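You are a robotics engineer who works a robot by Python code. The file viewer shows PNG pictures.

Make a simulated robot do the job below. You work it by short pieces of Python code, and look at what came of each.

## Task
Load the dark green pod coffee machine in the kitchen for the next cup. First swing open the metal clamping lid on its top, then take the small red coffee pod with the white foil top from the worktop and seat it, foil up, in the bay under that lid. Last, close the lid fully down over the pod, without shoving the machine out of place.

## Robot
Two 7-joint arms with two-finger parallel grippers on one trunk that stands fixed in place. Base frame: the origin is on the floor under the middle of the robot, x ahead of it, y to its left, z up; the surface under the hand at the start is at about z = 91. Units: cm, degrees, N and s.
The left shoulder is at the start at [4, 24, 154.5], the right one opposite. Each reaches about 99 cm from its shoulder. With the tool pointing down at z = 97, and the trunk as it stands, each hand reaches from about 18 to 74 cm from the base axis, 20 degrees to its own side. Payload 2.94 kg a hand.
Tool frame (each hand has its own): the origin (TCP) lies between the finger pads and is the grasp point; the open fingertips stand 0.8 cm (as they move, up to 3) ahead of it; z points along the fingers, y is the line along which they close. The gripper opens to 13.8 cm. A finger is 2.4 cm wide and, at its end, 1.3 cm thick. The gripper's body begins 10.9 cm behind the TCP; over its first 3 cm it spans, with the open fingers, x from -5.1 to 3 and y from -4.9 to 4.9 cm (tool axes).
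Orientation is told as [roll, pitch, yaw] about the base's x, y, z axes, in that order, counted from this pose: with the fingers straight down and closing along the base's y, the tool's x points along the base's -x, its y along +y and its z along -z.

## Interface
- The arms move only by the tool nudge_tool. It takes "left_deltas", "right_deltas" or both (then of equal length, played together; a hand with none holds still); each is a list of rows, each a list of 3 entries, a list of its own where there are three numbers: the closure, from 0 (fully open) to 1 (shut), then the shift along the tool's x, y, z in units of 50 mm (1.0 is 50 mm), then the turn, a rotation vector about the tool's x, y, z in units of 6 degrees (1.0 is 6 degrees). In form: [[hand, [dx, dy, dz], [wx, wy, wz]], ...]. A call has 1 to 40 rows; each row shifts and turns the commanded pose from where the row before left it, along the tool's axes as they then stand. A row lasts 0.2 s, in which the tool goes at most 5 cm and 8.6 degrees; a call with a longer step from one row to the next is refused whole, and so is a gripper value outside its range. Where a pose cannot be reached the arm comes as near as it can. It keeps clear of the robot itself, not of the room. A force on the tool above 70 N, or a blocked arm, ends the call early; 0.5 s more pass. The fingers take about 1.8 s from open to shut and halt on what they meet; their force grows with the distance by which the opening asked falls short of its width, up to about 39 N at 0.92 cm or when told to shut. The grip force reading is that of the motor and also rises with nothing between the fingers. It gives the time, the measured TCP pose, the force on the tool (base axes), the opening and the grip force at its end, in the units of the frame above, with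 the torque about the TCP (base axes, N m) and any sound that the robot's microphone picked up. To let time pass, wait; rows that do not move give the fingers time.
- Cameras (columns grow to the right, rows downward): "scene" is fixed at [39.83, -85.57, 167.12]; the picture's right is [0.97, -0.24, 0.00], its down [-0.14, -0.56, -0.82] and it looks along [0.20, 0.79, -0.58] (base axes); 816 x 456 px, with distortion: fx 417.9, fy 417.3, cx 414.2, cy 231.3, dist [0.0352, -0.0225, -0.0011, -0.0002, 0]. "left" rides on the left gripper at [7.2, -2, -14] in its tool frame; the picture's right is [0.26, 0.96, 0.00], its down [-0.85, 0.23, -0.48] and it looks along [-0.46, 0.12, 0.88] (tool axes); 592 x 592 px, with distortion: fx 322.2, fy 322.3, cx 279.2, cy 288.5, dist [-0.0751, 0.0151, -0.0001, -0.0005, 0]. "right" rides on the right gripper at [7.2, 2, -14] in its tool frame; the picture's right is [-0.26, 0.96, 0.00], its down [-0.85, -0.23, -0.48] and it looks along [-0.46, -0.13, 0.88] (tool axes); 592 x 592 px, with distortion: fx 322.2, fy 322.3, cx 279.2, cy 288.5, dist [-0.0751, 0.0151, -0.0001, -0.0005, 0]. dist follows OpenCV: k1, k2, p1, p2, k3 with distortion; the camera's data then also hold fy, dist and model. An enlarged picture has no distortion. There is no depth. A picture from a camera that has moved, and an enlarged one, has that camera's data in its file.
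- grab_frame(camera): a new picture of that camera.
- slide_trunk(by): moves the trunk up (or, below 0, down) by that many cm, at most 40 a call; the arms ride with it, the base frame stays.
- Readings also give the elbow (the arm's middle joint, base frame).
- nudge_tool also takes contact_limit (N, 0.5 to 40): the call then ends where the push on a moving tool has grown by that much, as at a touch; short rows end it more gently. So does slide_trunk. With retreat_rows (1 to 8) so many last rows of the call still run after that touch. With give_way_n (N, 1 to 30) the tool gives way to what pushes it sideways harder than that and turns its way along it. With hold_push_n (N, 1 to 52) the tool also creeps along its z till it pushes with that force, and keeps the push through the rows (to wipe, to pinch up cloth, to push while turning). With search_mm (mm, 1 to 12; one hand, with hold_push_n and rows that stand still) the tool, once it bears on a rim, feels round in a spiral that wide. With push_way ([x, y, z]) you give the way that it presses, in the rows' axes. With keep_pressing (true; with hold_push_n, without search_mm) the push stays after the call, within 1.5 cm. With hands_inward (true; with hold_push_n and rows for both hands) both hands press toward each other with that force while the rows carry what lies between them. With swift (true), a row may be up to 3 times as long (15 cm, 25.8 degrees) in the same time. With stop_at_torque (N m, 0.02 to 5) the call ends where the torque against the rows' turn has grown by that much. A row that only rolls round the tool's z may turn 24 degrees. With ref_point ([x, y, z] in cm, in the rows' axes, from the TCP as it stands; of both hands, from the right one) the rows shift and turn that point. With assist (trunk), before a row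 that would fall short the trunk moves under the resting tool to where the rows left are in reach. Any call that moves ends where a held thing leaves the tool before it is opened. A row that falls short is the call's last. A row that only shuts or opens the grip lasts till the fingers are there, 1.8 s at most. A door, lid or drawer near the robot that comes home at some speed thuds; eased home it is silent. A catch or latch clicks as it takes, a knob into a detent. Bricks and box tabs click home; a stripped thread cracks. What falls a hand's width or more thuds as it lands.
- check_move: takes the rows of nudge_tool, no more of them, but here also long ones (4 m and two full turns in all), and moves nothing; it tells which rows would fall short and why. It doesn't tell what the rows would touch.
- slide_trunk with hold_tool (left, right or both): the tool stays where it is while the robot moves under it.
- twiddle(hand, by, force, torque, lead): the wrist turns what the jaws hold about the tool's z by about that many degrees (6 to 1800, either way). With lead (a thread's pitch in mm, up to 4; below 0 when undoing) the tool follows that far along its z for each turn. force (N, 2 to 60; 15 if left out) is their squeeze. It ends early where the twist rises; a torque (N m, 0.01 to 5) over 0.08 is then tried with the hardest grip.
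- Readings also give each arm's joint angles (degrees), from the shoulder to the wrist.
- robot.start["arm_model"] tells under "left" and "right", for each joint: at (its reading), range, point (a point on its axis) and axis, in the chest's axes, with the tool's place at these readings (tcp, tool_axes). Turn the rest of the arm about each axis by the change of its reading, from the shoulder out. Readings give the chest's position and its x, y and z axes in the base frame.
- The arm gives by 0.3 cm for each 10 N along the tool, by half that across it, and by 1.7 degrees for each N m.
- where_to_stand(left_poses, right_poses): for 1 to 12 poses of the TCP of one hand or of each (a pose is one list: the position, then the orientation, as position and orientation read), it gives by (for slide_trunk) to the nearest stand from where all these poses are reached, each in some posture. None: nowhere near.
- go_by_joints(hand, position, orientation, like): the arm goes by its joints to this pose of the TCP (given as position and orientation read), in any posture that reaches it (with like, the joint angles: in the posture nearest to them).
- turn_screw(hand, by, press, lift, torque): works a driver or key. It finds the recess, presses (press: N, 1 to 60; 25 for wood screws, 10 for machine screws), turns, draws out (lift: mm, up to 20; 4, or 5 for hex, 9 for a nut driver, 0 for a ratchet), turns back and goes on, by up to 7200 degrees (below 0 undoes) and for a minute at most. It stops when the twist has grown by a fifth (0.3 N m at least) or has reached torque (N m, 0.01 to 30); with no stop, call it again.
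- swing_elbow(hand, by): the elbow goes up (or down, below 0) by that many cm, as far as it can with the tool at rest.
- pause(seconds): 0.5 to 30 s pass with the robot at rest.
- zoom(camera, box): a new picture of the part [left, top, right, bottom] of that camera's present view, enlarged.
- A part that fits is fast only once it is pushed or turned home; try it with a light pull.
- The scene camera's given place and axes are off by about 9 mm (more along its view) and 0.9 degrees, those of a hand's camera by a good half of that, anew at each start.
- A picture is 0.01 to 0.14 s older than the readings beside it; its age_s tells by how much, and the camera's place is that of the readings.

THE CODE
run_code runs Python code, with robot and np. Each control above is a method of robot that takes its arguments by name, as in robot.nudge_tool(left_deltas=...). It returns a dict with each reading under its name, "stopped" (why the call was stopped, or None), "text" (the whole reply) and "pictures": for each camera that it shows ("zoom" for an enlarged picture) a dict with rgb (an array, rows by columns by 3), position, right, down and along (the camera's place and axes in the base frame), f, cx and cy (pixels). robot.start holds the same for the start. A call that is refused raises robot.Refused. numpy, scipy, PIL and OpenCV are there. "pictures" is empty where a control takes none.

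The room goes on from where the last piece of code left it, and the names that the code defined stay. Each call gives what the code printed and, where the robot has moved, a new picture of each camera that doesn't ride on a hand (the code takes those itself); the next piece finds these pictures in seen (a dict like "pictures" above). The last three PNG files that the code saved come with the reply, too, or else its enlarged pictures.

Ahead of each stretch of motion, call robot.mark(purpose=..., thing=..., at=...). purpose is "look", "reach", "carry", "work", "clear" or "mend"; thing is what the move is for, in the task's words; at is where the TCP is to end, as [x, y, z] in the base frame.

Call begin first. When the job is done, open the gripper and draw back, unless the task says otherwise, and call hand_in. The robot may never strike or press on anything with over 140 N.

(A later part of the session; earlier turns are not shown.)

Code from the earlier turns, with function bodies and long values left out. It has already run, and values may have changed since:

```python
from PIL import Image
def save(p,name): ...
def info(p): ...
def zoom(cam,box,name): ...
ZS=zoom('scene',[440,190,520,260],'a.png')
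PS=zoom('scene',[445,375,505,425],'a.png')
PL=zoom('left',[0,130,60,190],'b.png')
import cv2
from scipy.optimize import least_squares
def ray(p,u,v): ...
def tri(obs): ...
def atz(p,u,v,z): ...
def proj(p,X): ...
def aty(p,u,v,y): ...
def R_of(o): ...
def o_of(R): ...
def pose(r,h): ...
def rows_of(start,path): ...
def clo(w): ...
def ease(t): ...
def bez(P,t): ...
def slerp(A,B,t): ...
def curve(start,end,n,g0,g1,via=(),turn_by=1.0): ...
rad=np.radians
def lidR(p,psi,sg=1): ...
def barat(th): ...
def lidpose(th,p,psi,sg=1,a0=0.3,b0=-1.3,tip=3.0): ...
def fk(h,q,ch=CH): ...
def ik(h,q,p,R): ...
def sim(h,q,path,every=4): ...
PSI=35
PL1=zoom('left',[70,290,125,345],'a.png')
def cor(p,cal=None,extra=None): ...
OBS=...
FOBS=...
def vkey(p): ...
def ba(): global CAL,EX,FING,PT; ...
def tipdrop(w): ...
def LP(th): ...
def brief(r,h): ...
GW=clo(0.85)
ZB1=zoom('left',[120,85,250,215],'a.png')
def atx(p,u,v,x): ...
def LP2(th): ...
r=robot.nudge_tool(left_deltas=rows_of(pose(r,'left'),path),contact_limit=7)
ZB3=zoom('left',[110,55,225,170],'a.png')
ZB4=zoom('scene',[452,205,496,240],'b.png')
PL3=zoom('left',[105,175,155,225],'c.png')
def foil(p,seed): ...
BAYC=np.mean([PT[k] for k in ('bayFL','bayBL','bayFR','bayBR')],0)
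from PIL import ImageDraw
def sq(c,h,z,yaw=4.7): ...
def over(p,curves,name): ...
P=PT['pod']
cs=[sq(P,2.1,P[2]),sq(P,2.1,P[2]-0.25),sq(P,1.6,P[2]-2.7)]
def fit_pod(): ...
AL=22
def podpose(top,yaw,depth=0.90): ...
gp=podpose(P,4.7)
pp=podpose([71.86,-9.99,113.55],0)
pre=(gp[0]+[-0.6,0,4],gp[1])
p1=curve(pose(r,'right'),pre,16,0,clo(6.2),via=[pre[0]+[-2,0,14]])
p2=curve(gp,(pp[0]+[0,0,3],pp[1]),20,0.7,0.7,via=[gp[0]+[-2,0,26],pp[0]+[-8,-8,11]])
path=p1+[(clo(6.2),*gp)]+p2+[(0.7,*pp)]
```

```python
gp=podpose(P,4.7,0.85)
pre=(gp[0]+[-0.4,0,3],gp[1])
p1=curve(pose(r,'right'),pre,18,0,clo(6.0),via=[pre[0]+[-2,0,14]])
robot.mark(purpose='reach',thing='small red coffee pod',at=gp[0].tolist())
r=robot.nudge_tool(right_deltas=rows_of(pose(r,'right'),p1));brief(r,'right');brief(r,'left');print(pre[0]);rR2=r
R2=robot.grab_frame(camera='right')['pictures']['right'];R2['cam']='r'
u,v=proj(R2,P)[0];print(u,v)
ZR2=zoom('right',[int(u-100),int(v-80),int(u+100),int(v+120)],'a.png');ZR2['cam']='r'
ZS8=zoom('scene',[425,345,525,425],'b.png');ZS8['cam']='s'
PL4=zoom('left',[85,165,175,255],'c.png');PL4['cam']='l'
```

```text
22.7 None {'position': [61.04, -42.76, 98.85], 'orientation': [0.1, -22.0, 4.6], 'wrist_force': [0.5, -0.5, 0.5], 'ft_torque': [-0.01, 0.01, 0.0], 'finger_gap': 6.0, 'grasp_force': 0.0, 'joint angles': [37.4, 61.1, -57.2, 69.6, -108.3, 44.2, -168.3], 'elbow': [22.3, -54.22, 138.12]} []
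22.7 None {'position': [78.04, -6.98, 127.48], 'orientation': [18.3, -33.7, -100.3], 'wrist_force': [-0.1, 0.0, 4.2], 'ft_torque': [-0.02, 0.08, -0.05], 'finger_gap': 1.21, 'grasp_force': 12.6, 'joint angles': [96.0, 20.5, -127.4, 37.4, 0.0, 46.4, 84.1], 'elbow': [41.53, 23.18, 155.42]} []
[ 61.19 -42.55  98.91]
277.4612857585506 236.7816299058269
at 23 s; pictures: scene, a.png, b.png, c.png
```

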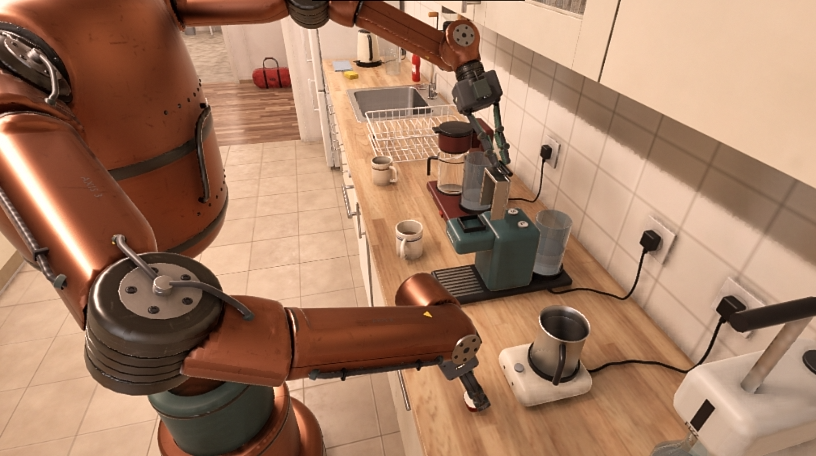

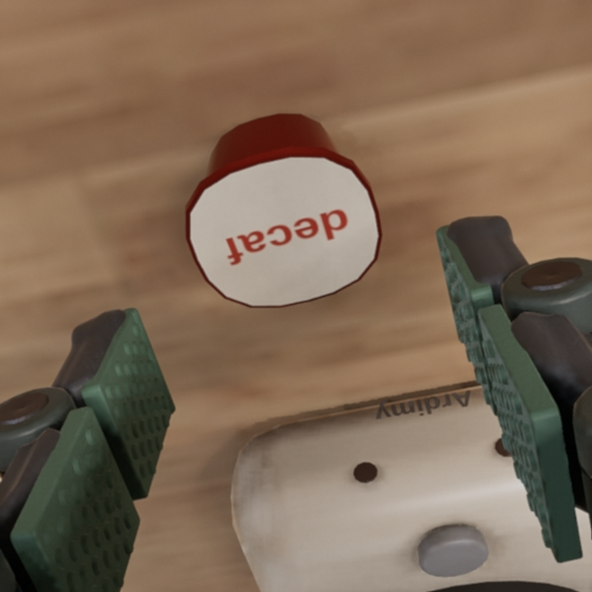

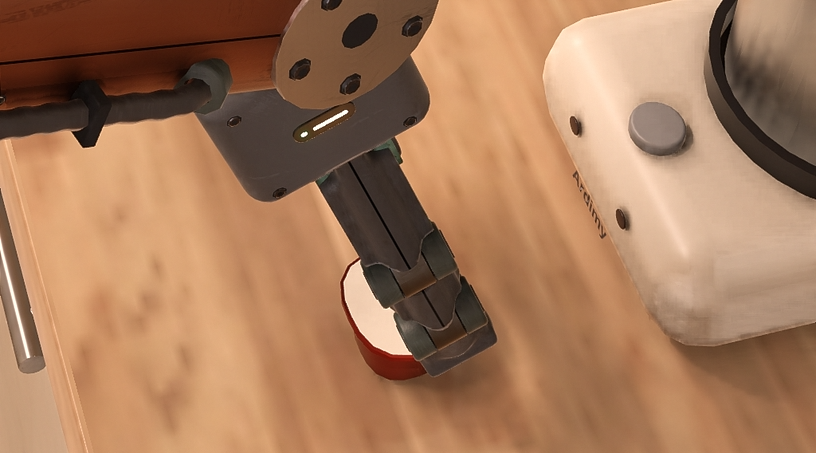

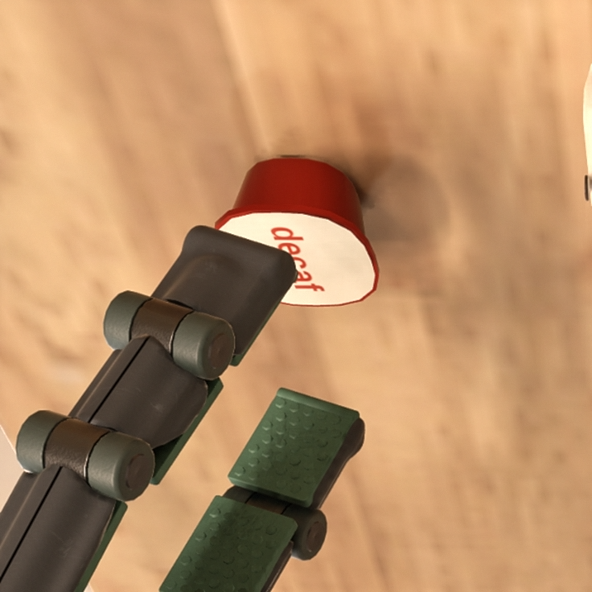

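```python
OBS['pod'].append((ZR2,284,230))
FOBS+=[(rR2,'right',1,-1,ZR2,136,308),(rR2,'right',-1,-1,ZR2,175,408),(rR2,'right',1,1,ZR2,436,229),(rR2,'right',1,-1,PL4,280,388),(rR2,'right',-1,-1,PL4,359,413)]
ba()
im=ZR2['rgb'].astype(int);m=((im[...,2]>135)&(im[...,0]<1.3*im[...,2])).astype(np.uint8)
n,lab=cv2.connectedComponents(m);c=max(cv2.findContours((lab==lab[185,290]).astype(np.uint8),cv2.RETR_EXTERNAL,cv2.CHAIN_APPROX_NONE)[0],key=len)[:,0]
X=np.array([atz(cor(ZR2),u,v,PT['pod'][2]) for u,v in c[::3]]);print((X.max(0)+X.min(0))/2,np.ptp(X,axis=0))
```

```text
finger s [ 1.42 -1.87]
finger s [2.7  1.73]
finger s [-0.89  0.02]
finger l [3.31 0.67]
finger l [-0.89 -1.65]
finger l [ 0.14 -3.68]
finger r [-1.45 -0.55]
finger r [-1.46  0.03]
finger r [ 2.38 -0.59]
finger l [0.23 4.06]
finger l [-2.67  3.06]
{'s': array([-0.27,  0.41, -0.84, -0.1 , -0.06,  0.07]), 'l': array([-0.03, -0.13,  0.35, -0.02,  0.2 ,  0.26]), 'r': array([ 0.04,  0.2 , -0.33,  0.2 , -0.06,  0.25])} [1.17 0.04 2.85] 15.388756604925762
pod [ 62.01 -42.72  93.69]
S [ 83.81  -7.4  111.41]
L [ 83.82 -13.   111.41]
barL [ 66.75  -7.13 114.38]
barR [ 66.71 -13.15 114.39]
hFLb [ 68.08  -6.67 111.27]
d1 [ 66.99  -6.66 110.19]
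d2 [ 66.95  -8.16 110.19]
d3 [ 66.93 -10.15 110.19]
d4 [ 66.95 -12.14 110.15]
d5 [ 66.99 -13.67 110.14]
seamBL [ 77.66  -6.64 113.99]
seamFL [ 68.04  -6.63 113.91]
bayFL [ 69.48  -7.74 112.23]
bayBL [ 74.44  -7.74 112.26]
bayFR [ 69.42 -12.35 112.23]
bayBR [ 74.44 -12.37 112.23]
[ 62.1  -42.73  93.69] [3.96 3.98 0.  ]
at 23 s; pictures: none, as the robot has not moved
```

```python
gp=podpose([62.05,-42.70,93.82],4.7,0.85)
PW=clo(3.75)
path=curve(pose(r,'right'),gp,5,clo(6.0),clo(5.4))+[(clo(5.4),*gp),(PW,*gp),(PW,*gp)]
robot.mark(purpose='reach',thing='small red coffee pod',at=gp[0].tolist())
r=robot.nudge_tool(right_deltas=rows_of(pose(r,'right'),path));brief(r,'right');print(gp[0]);rR3=r
ZR3=zoom('right',[187,190,367,370],'a.png');ZR3['cam']='r'
PL5=zoom('left',[90,170,160,240],'c.png');PL5['cam']='l'
```

```text
24.9 None {'position': [61.68, -42.62, 95.85], 'orientation': [0.1, -21.9, 4.5], 'wrist_force': [-0.1, -0.3, -0.5], 'mean force': [0.07, -0.17, -0.15], 'ft_torque': [0.0, 0.03, 0.0], 'finger_gap': 4.17, 'grasp_force': 13.7, 'joint angles': [37.0, 57.3, -57.8, 63.9, -107.7, 41.9, -171.4], 'elbow': [22.8, -52.39, 136.24]} []
[ 61.55 -42.74  95.87]
at 25 s; pictures: scene, a.png, c.png
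```

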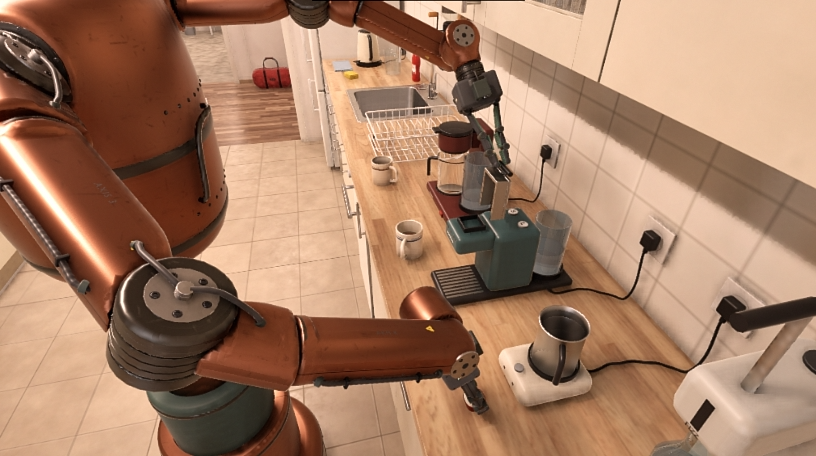

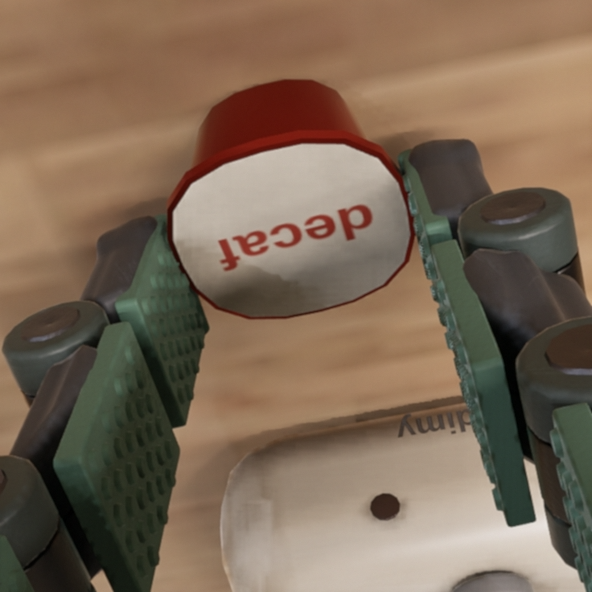

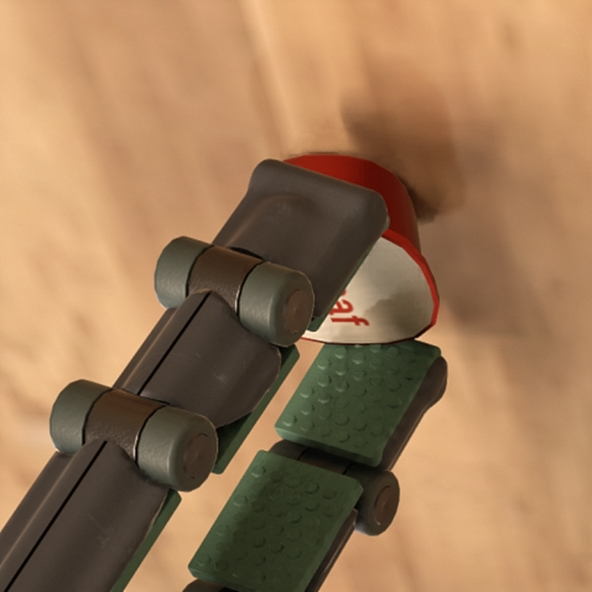

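```python
t,R=pose(r,'right');POD_T=R.T@(np.array([62.07,-42.6,93.74])-t);POD_T[1]=0;print(POD_T)
Rp=R_of([0,-AL,0]);seat=(np.array([71.9,-10.03,113.45])-Rp@POD_T,Rp)
above=(seat[0]+[0,0,2.4],Rp)
path=curve((t,R),above,22,PW,PW,via=[t+[-2,0,26],seat[0]+[-7,-8,10]])
robot.mark(purpose='carry',thing='small red coffee pod',at=seat[0].tolist())
r=robot.nudge_tool(right_deltas=rows_of(pose(r,'right'),path));brief(r,'right');brief(r,'left');print(above[0]);rR4=r
ZR4=zoom('right',[177,150,377,350],'a.png');ZR4['cam']='r'
ZS9=zoom('scene',[440,185,510,240],'b.png');ZS9['cam']='s'
ZL6=zoom('left',[70,55,230,215],'c.png');ZL6['cam']='l'
```

```text
[0.42 0.   2.1 ]
29.7 None {'position': [71.32, -9.99, 117.87], 'orientation': [-0.5, -22.3, 0.4], 'wrist_force': [-0.3, 0.1, -0.3], 'ft_torque': [0.0, 0.0, 0.02], 'finger_gap': 4.17, 'grasp_force': 13.7, 'joint angles': [68.8, 34.3, -60.3, 67.5, -121.3, 74.6, -134.7], 'elbow': [38.83, -36.2, 144.07]} []
29.7 None {'position': [78.06, -6.98, 127.48], 'orientation': [18.3, -33.7, -100.3], 'wrist_force': [0.3, -0.6, 2.7], 'ft_torque': [0.01, 0.04, -0.01], 'finger_gap': 1.21, 'grasp_force': 12.3, 'joint angles': [95.9, 20.5, -127.3, 37.4, 0.0, 46.4, 84.1], 'elbow': [42.06, 23.08, 155.12]} []
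[ 71.51 -10.03 117.96]
at 30 s; pictures: scene, a.png, b.png, c.png
```

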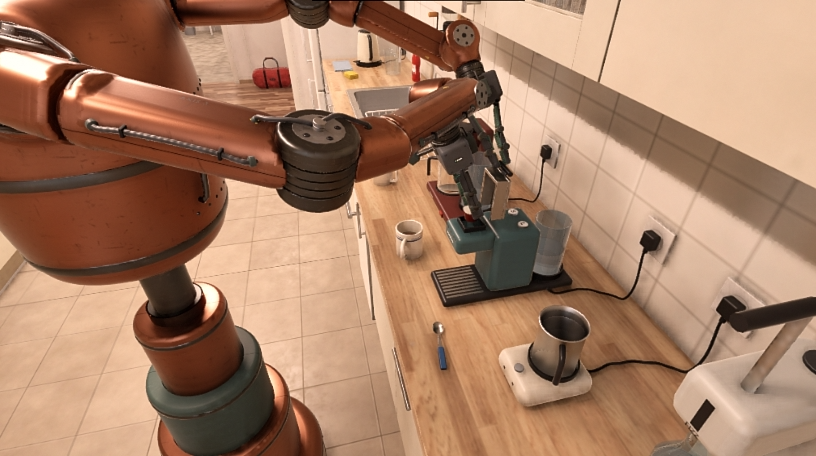

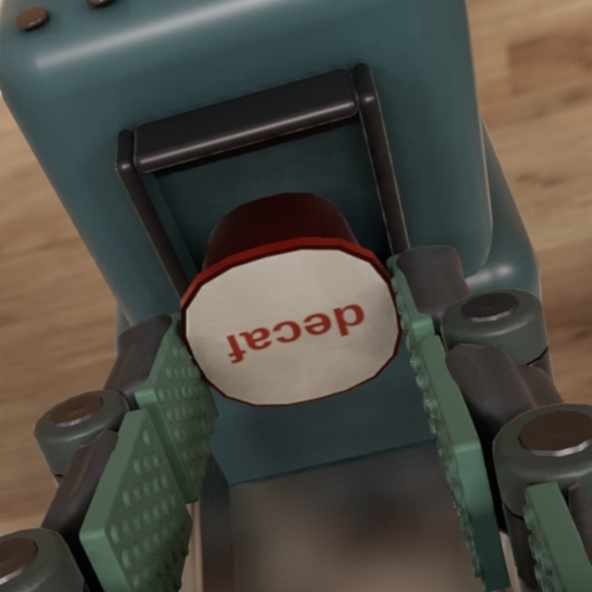

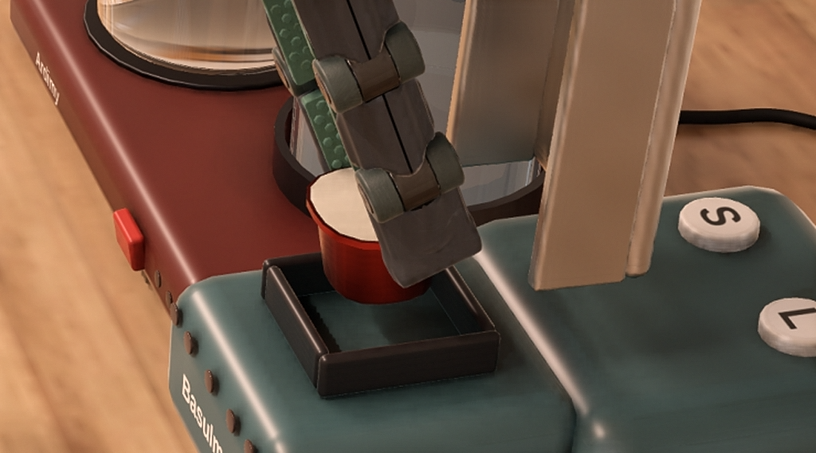

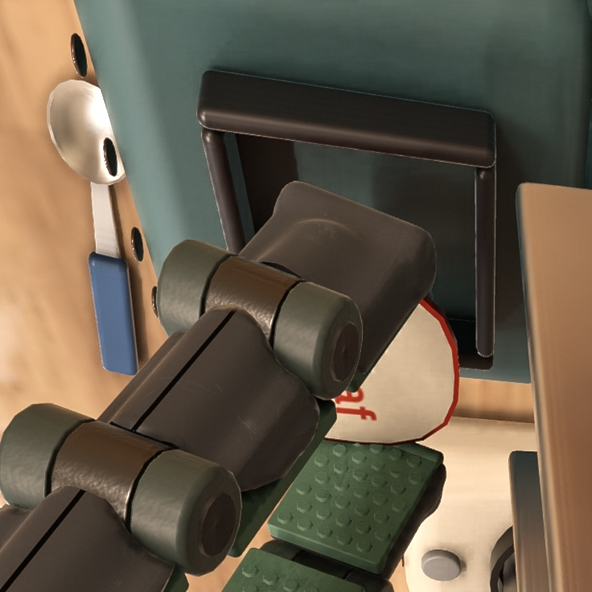

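```python
t,R=pose(r,'right');top=t+R@POD_T;print('model top',top)
print('R cam: pod',atz(cor(ZR4),292,325,top[2]),'bay FL',atz(cor(ZR4),355,101,112.23),'FR',atz(cor(ZR4),135,163,112.23))
bay=np.array([PT[k] for k in ('bayFL','bayBL','bayBR','bayFR','bayFL')])
cs=[sq(top,2.07,top[2],0.3),sq(top,1.38,top[2]-2.45,0.3),bay]
over(ZR4,cs,'a.png');over(ZS9,cs,'b.png');over(ZL6,cs,'c.png')
```

```text
model top [ 71.73 -10.01 115.76]
R cam: pod [ 71.48  -9.96 115.76] bay FL [ 69.47  -7.85 112.23] FR [ 69.5  -12.39 112.23]
at 30 s; pictures: a.png, b.png, c.png
```

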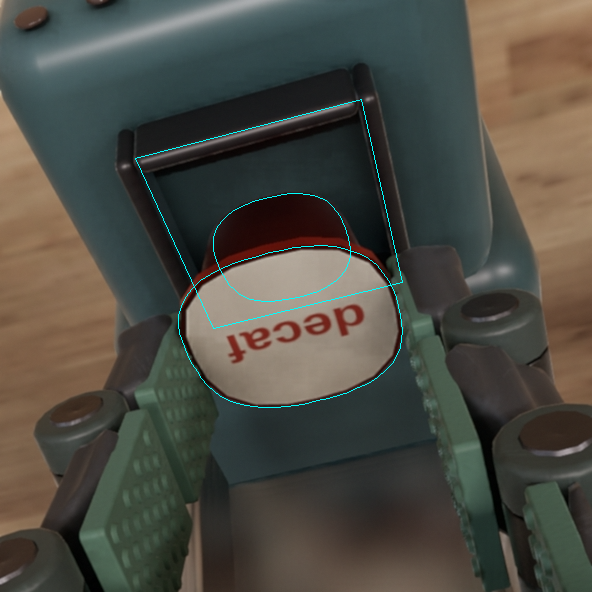

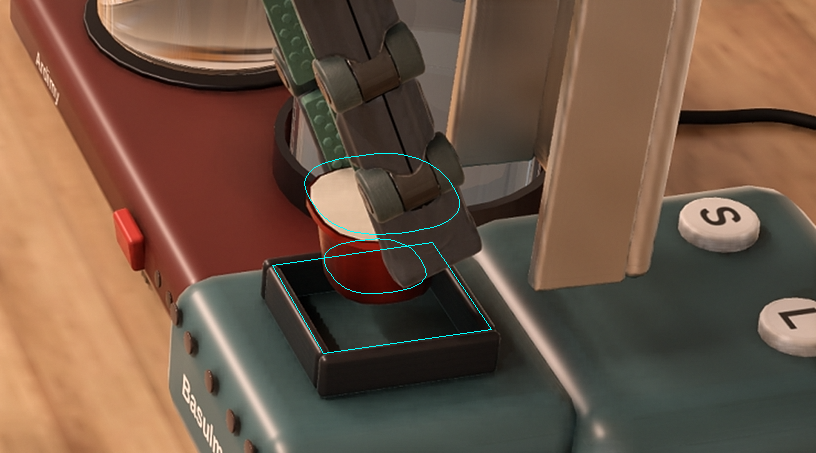

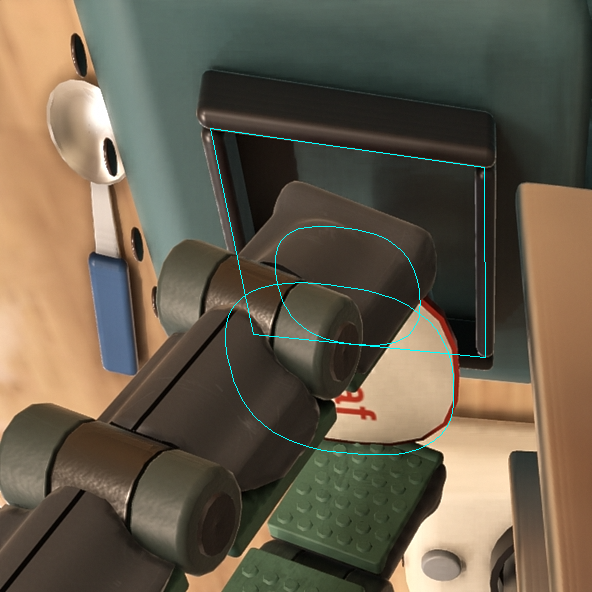

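```python
t,R=pose(r,'right')
dz=[0.3,0.75,1.2,1.55,1.8,1.95,2.05,2.15,2.25,2.33,2.4]
path=[(PW,t+np.array([0.08*min(1,d/1.2),-0.05*min(1,d/1.2),-d]),R) for d in dz]
robot.mark(purpose='carry',thing='small red coffee pod',at=(t+[0.08,-0.05,-2.15]).tolist())
r=robot.nudge_tool(right_deltas=rows_of((t,R),path),contact_limit=2.0);brief(r,'right');print(r['text'][:300])
ZR5=zoom('right',[177,150,377,350],'a.png');ZR5['cam']='r'
ZS10=zoom('scene',[440,185,510,240],'b.png');ZS10['cam']='s'
ZL7=zoom('left',[70,55,230,215],'c.png');ZL7['cam']='l'
```

```text
31.8 stopped in row 8 (right hand): the force on the tool changed by as much as was asked; the commanded pose now lies on the row's line, as far along as the tool got {'position': [71.58, -10.04, 115.87], 'orientation': [-0.5, -22.3, 0.4], 'wrist_force': [-0.6, 0.9, 1.1], 'ft_torque': [0.01, 0.05, 0.02], 'finger_gap': 4.17, 'grasp_force': 13.7, 'joint angles': [67.8, 33.5, -61.0, 66.2, -122.0, 72.7, -134.9], 'elbow': [38.72, -35.34, 143.27]} []
clock: 31.8
left_position: [78.07, -6.98, 127.48]
left_orientation: [18.2, -33.7, -100.3]
left_wrist_force: [-0.4, 0.1, 0.0]
left_ft_torque: [-0.02, 0.06, -0.02]
left_finger_gap: 1.21
left_grasp_force: 12.1
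left_joint angles: [95.9, 20.4, -127.3, 37.3, -0.1, 46.5, 84.1]
left_elbow: [42.06, 23.08, 15
at 32 s; pictures: scene, a.png, b.png, c.png
```

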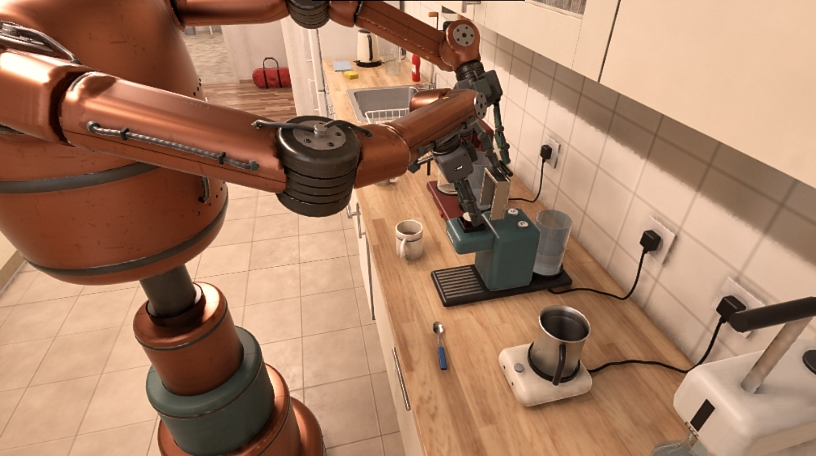

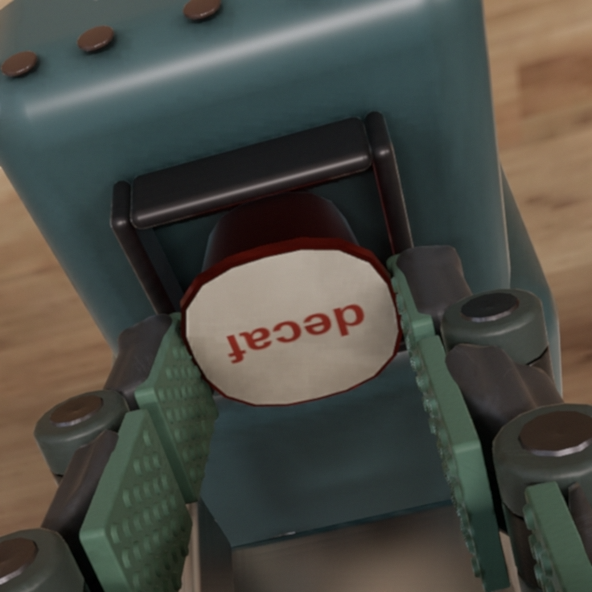

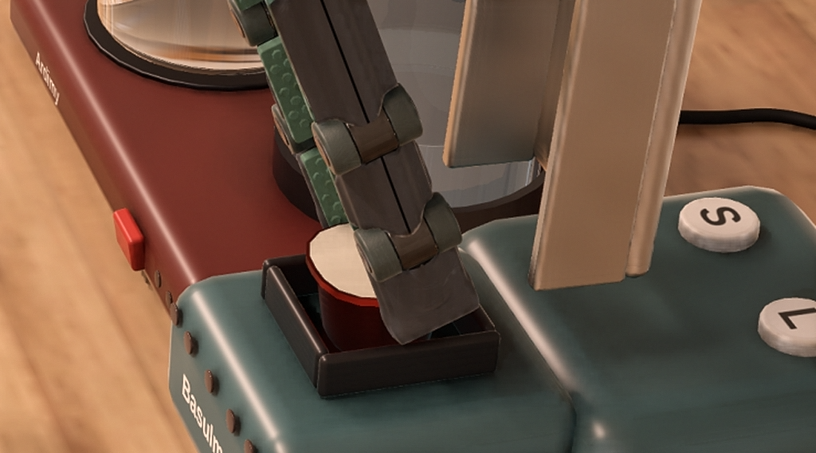

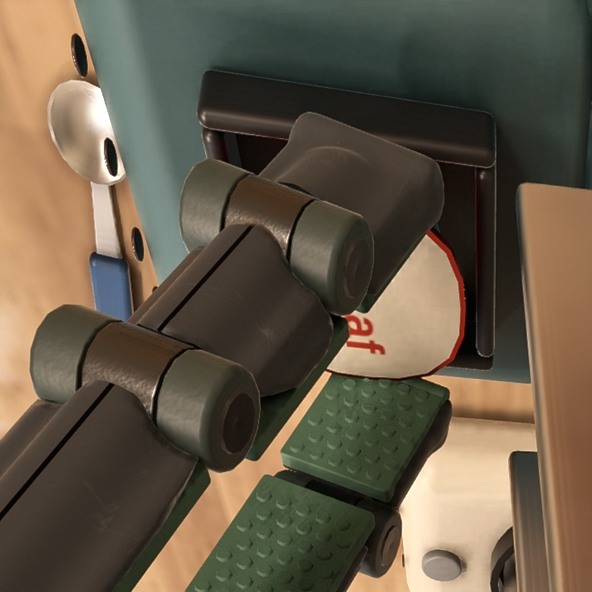

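```python
t,R=pose(r,'right');OW=clo(5.6)
end=(np.array([54,-27,127.]),R)
path=[(OW,t,R)]+curve((t,R),end,14,OW,OW,via=[t+[-3,0,9]])
robot.mark(purpose='clear',thing='small red coffee pod',at=end[0].tolist())
r=robot.nudge_tool(right_deltas=rows_of((t,R),path));brief(r,'right');brief(r,'left')
ZS11=zoom('scene',[440,185,510,240],'b.png');ZS11['cam']='s'
ZL8=zoom('left',[100,55,230,185],'c.png');ZL8['cam']='l'
R5=robot.grab_frame(camera='right')['pictures']['right'];R5['cam']='r'
u,v=proj(R5,[73,-10,116])[0];ZR6=zoom('right',[int(u-70),int(v-70),int(u+70),int(v+70)],'a.png');ZR6['cam']='r'
```

```text
35.5 None {'position': [54.04, -26.95, 127.09], 'orientation': [-0.3, -22.4, 0.4], 'wrist_force': [-0.4, 0.4, 0.6], 'ft_torque': [-0.04, -0.04, -0.02], 'finger_gap': 5.62, 'grasp_force': 0.2, 'joint angles': [58.8, 72.5, -52.5, 111.9, -108.8, 79.1, -128.1], 'elbow': [24.93, -55.92, 151.15]} []
35.5 None {'position': [78.07, -6.98, 127.48], 'orientation': [18.3, -33.6, -100.3], 'wrist_force': [0.3, 0.8, 1.3], 'ft_torque': [-0.02, 0.06, -0.02], 'finger_gap': 1.21, 'grasp_force': 12.1, 'joint angles': [95.9, 20.5, -127.3, 37.4, -0.1, 46.4, 84.2], 'elbow': [42.06, 23.08, 155.12]} []
at 36 s; pictures: scene, b.png, c.png, a.png
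```

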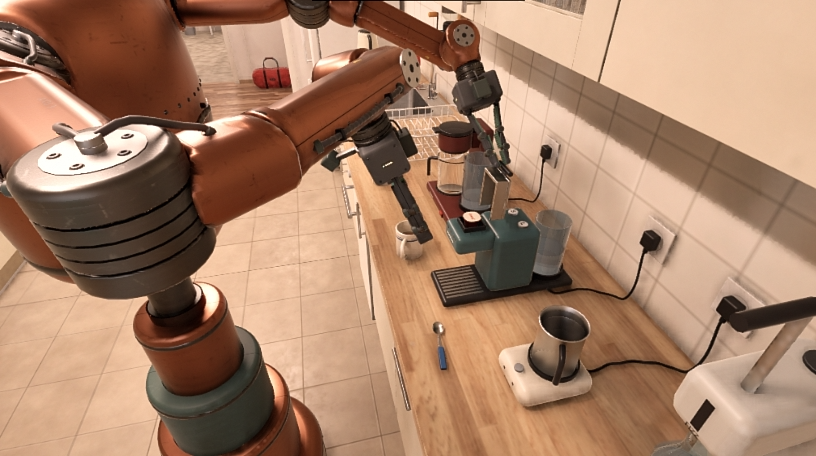

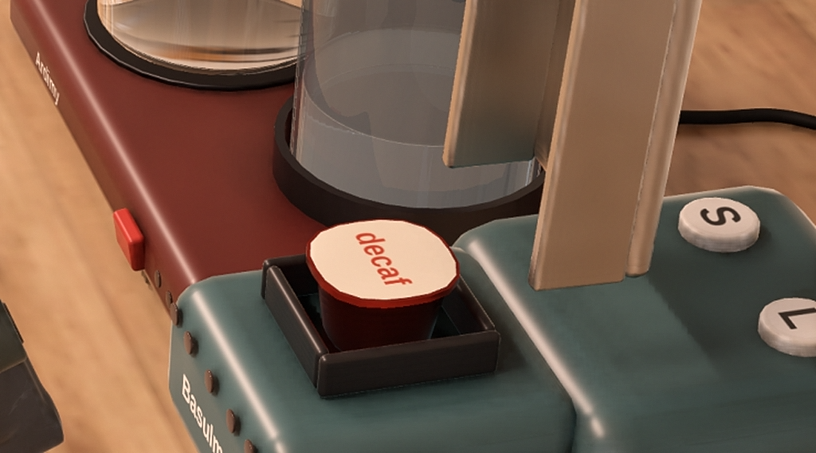

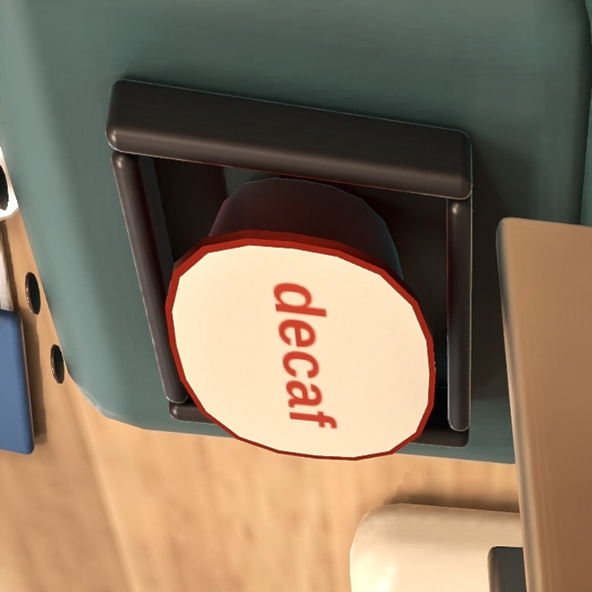

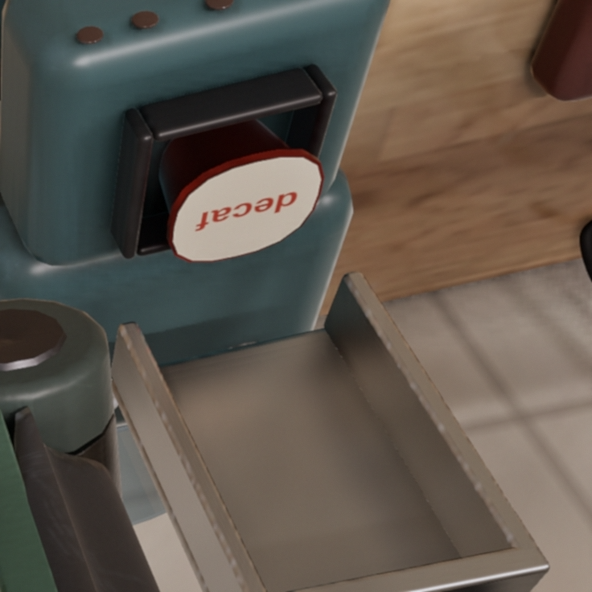

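```python
print('pod',tri([(cor(ZS11),383,259),(cor(ZL8),303,352),(cor(ZR6),247,208)]))
def LP3(th): return lidpose(th,20+55*th/95,PSI,1,0.18-0.38*max(th,0)/95,-1.48,2.74)
n=16
path=[(GW,*LP3(94.7-(94.7-10)*ease(i/n))) for i in range(1,n+1)]
rows=rows_of(pose(r,'left'),path);c=robot.check_move(left_deltas=rows)['text'];print(c,LP3(94.7)[0]);assert 'every row' in c
robot.mark(purpose='work',thing='metal clamping lid',at=LP3(0)[0].tolist())
r=robot.nudge_tool(left_deltas=rows);brief(r,'left');print(LP3(10)[0])
if r['stopped'] is None and np.linalg.norm(r['left_wrist_force'])<9:
    path=[(GW,*LP3(th)) for th in (8,6,4.5,3.2,2.2,1.4,0.7,0,-0.6,-1.2,-1.8)]
    r=robot.nudge_tool(left_deltas=rows_of(pose(r,'left'),path),contact_limit=10);print(r['text']);print(LP3(0)[0])
ZS12=zoom('scene',[425,190,495,240],'b.png');ZS12['cam']='s'
ZL9=zoom('left',[190,160,370,340],'c.png');ZL9['cam']='l'
```

```text
pod (array([ 71.95,  -9.95, 113.47]), array([0.02, 0.11, 0.09]))
every row is in reach [ 78.01  -6.94 127.46]
39.3 None {'position': [65.02, -6.92, 117.08], 'orientation': [68.3, -14.6, -122.2], 'wrist_force': [1.2, 2.5, -0.7], 'ft_torque': [-0.02, -0.03, 0.04], 'finger_gap': 1.21, 'grasp_force': 12.4, 'joint angles': [84.7, 32.2, -124.5, 91.8, -33.6, -44.0, 71.4], 'elbow': [40.84, 32.89, 150.3]} []
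[ 65.    -6.94 117.22]
clock: 41.8
left_position: [64.64, -6.97, 115.05]
left_orientation: [74.8, -10.7, -123.5]
left_wrist_force: [-0.9, 1.7, 4.3]
left_ft_torque: [0.0, -0.04, 0.04]
left_finger_gap: 1.21
left_grasp_force: 12.6
left_joint angles: [79.7, 29.5, -124.6, 87.4, -39.4, -51.0, 70.0]
left_elbow: [40.33, 32.15, 146.75]
right_position: [54.1, -27.02, 127.15]
right_orientation: [-0.2, -22.3, 0.3]
right_wrist_force: [-0.8, 0.1, 0.8]
right_ft_torque: [0.02, -0.05, -0.01]
right_finger_gap: 5.62
right_grasp_force: 0.1
right_joint angles: [59.0, 72.5, -52.5, 112.0, -108.6, 79.4, -128.1]
right_elbow: [25.17, -55.52, 151.26]
left joints allow a turn about the tool's z of: [260.0, -260.0]
trunk travel left (down, up): [-68.6, 4.8]
chest position: [0.05, 0.01, 151.24]
chest axes: [[1.0, 0.0, -0.0007], [0.0, 1.0, 0.0], [0.0007, 0.0, 1.0]]
[ 64.76  -6.94 115.12]
at 42 s; pictures: scene, b.png, c.png
```

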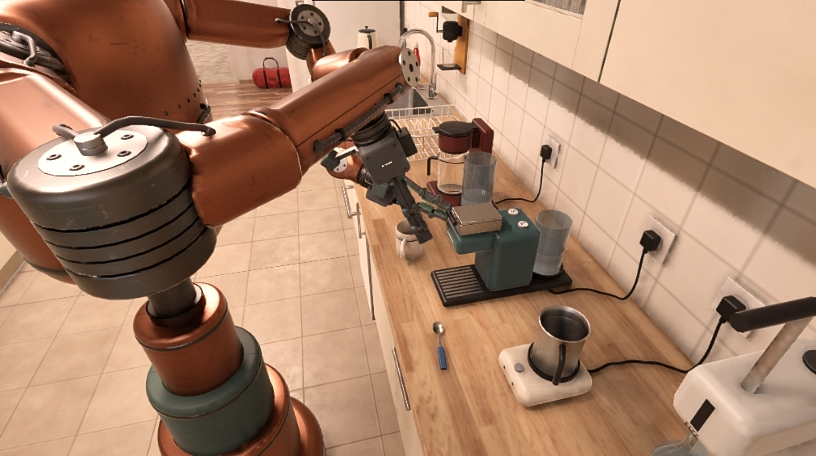

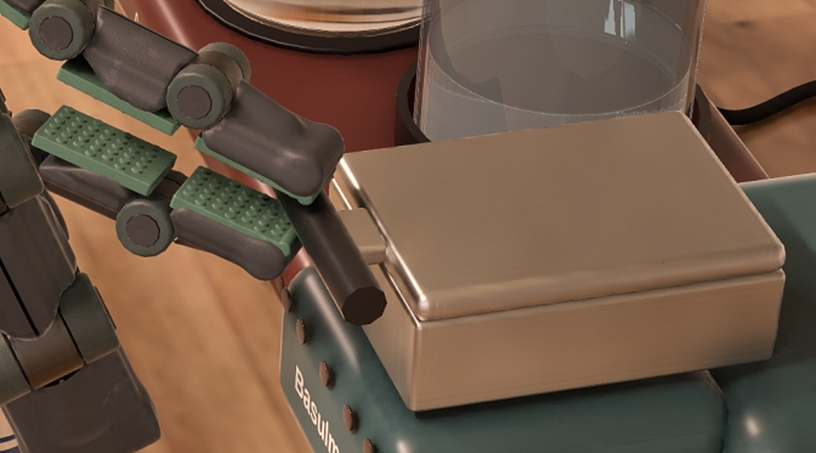

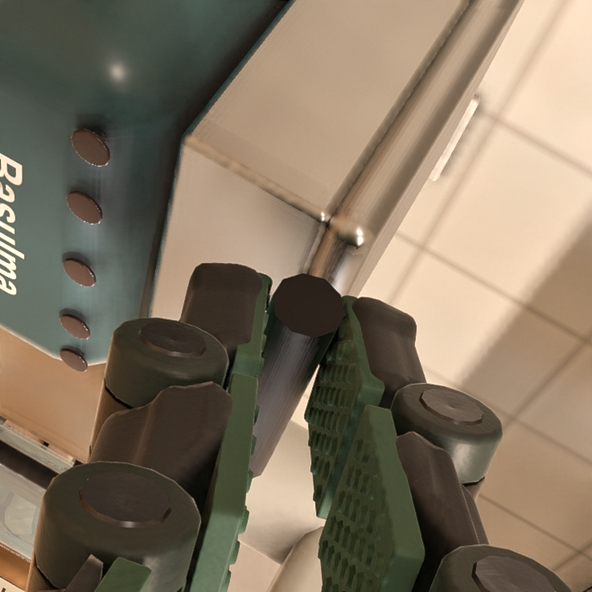

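```python
t,R=pose(r,'left');end=(t-13*R[:,2]+[0,0,3],R)
cv=curve((t,R),end,12,0,0,via=[t-7*R[:,2]])
ws=[2.4,2.4,2.4,2.4,3.5,5,6.5,8,9.5,11,12.5,13.8]
path=[(clo(2.4),t,R)]+[(clo(w),p,Q) for w,(_,p,Q) in zip(ws,cv)]
rrows=[[clo(max(5.6,w)),[0,0,0],[0,0,0]] for w in [2.4]+ws]
robot.mark(purpose='clear',thing='metal clamping lid',at=end[0].tolist())
r=robot.nudge_tool(left_deltas=rows_of((t,R),path),right_deltas=rrows);print(r['text'])
ZS13=zoom('scene',[440,190,520,260],'b.png');ZS13['cam']='s'
L9=robot.grab_frame(camera='left')['pictures']['left'];save(L9,'a.png')
Image.fromarray(((ZS13['rgb'].astype(int)+ZS['rgb'])//2).astype(np.uint8)).save('c.png')
```

```text
clock: 45.9
left_position: [54.74, 0.54, 121.31]
left_orientation: [74.5, -10.7, -123.6]
left_wrist_force: [-0.2, -0.3, 0.0]
left_ft_torque: [-0.01, -0.02, 0.01]
left_finger_gap: 13.82
left_grasp_force: 0.0
left_joint angles: [80.7, 46.4, -125.9, 115.6, -41.6, -60.6, 58.2]
left_elbow: [37.26, 41.62, 150.79]
right_position: [54.13, -26.89, 126.99]
right_orientation: [-0.3, -22.0, 0.4]
right_wrist_force: [0.5, 0.0, 0.0]
right_ft_torque: [0.04, 0.02, 0.0]
right_finger_gap: 13.78
right_grasp_force: 0.0
right_joint angles: [59.0, 72.5, -52.4, 111.8, -108.5, 79.3, -128.2]
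right_elbow: [25.17, -55.52, 151.26]
left joints allow a turn about the tool's z of: [250.0, -260.0]
right joints allow a turn about the tool's z of: [320.0, -40.0]
trunk travel left (down, up): [-68.4, 5.0]
chest position: [0.1, -0.02, 151.2]
chest axes: [[1.0, 0.0, -0.0011], [0.0, 1.0, 0.0002], [0.0011, -0.0002, 1.0]]
at 46 s; pictures: scene, b.png, a.png, c.png
```

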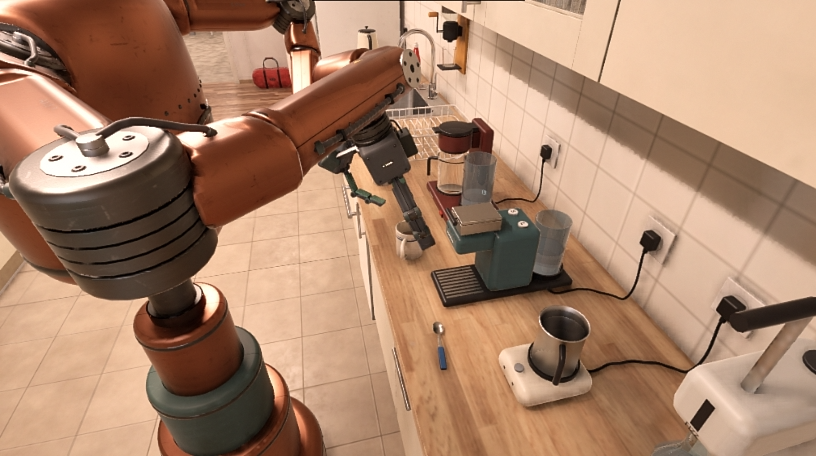

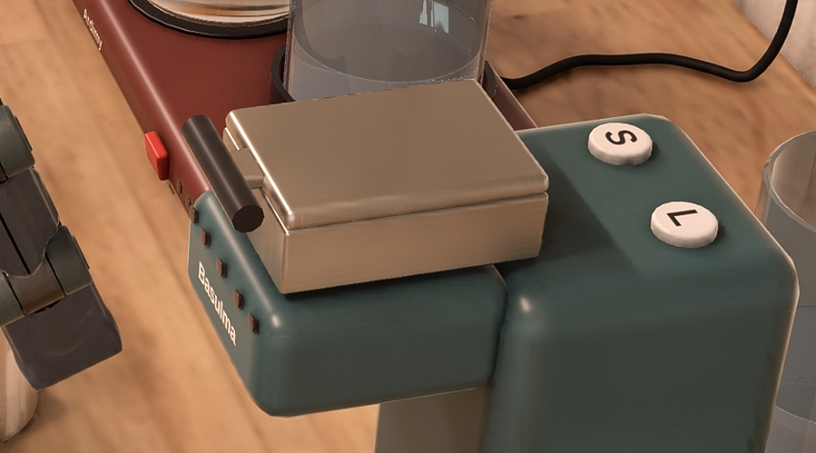

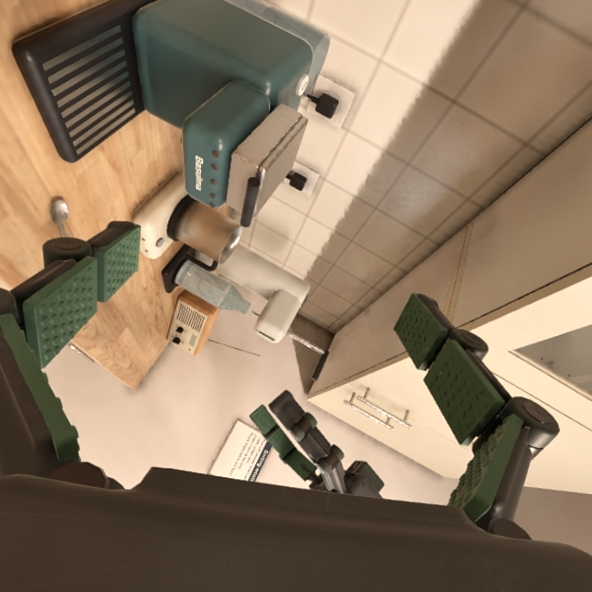

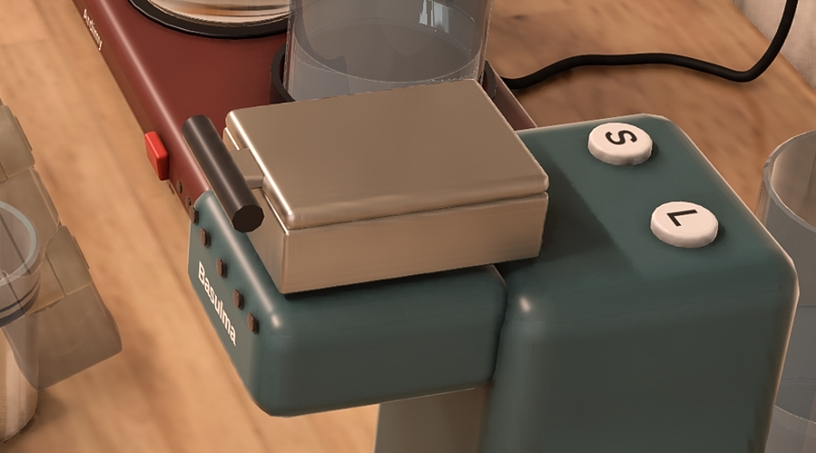

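Request:
hand_in()

```text
Handed in.
```

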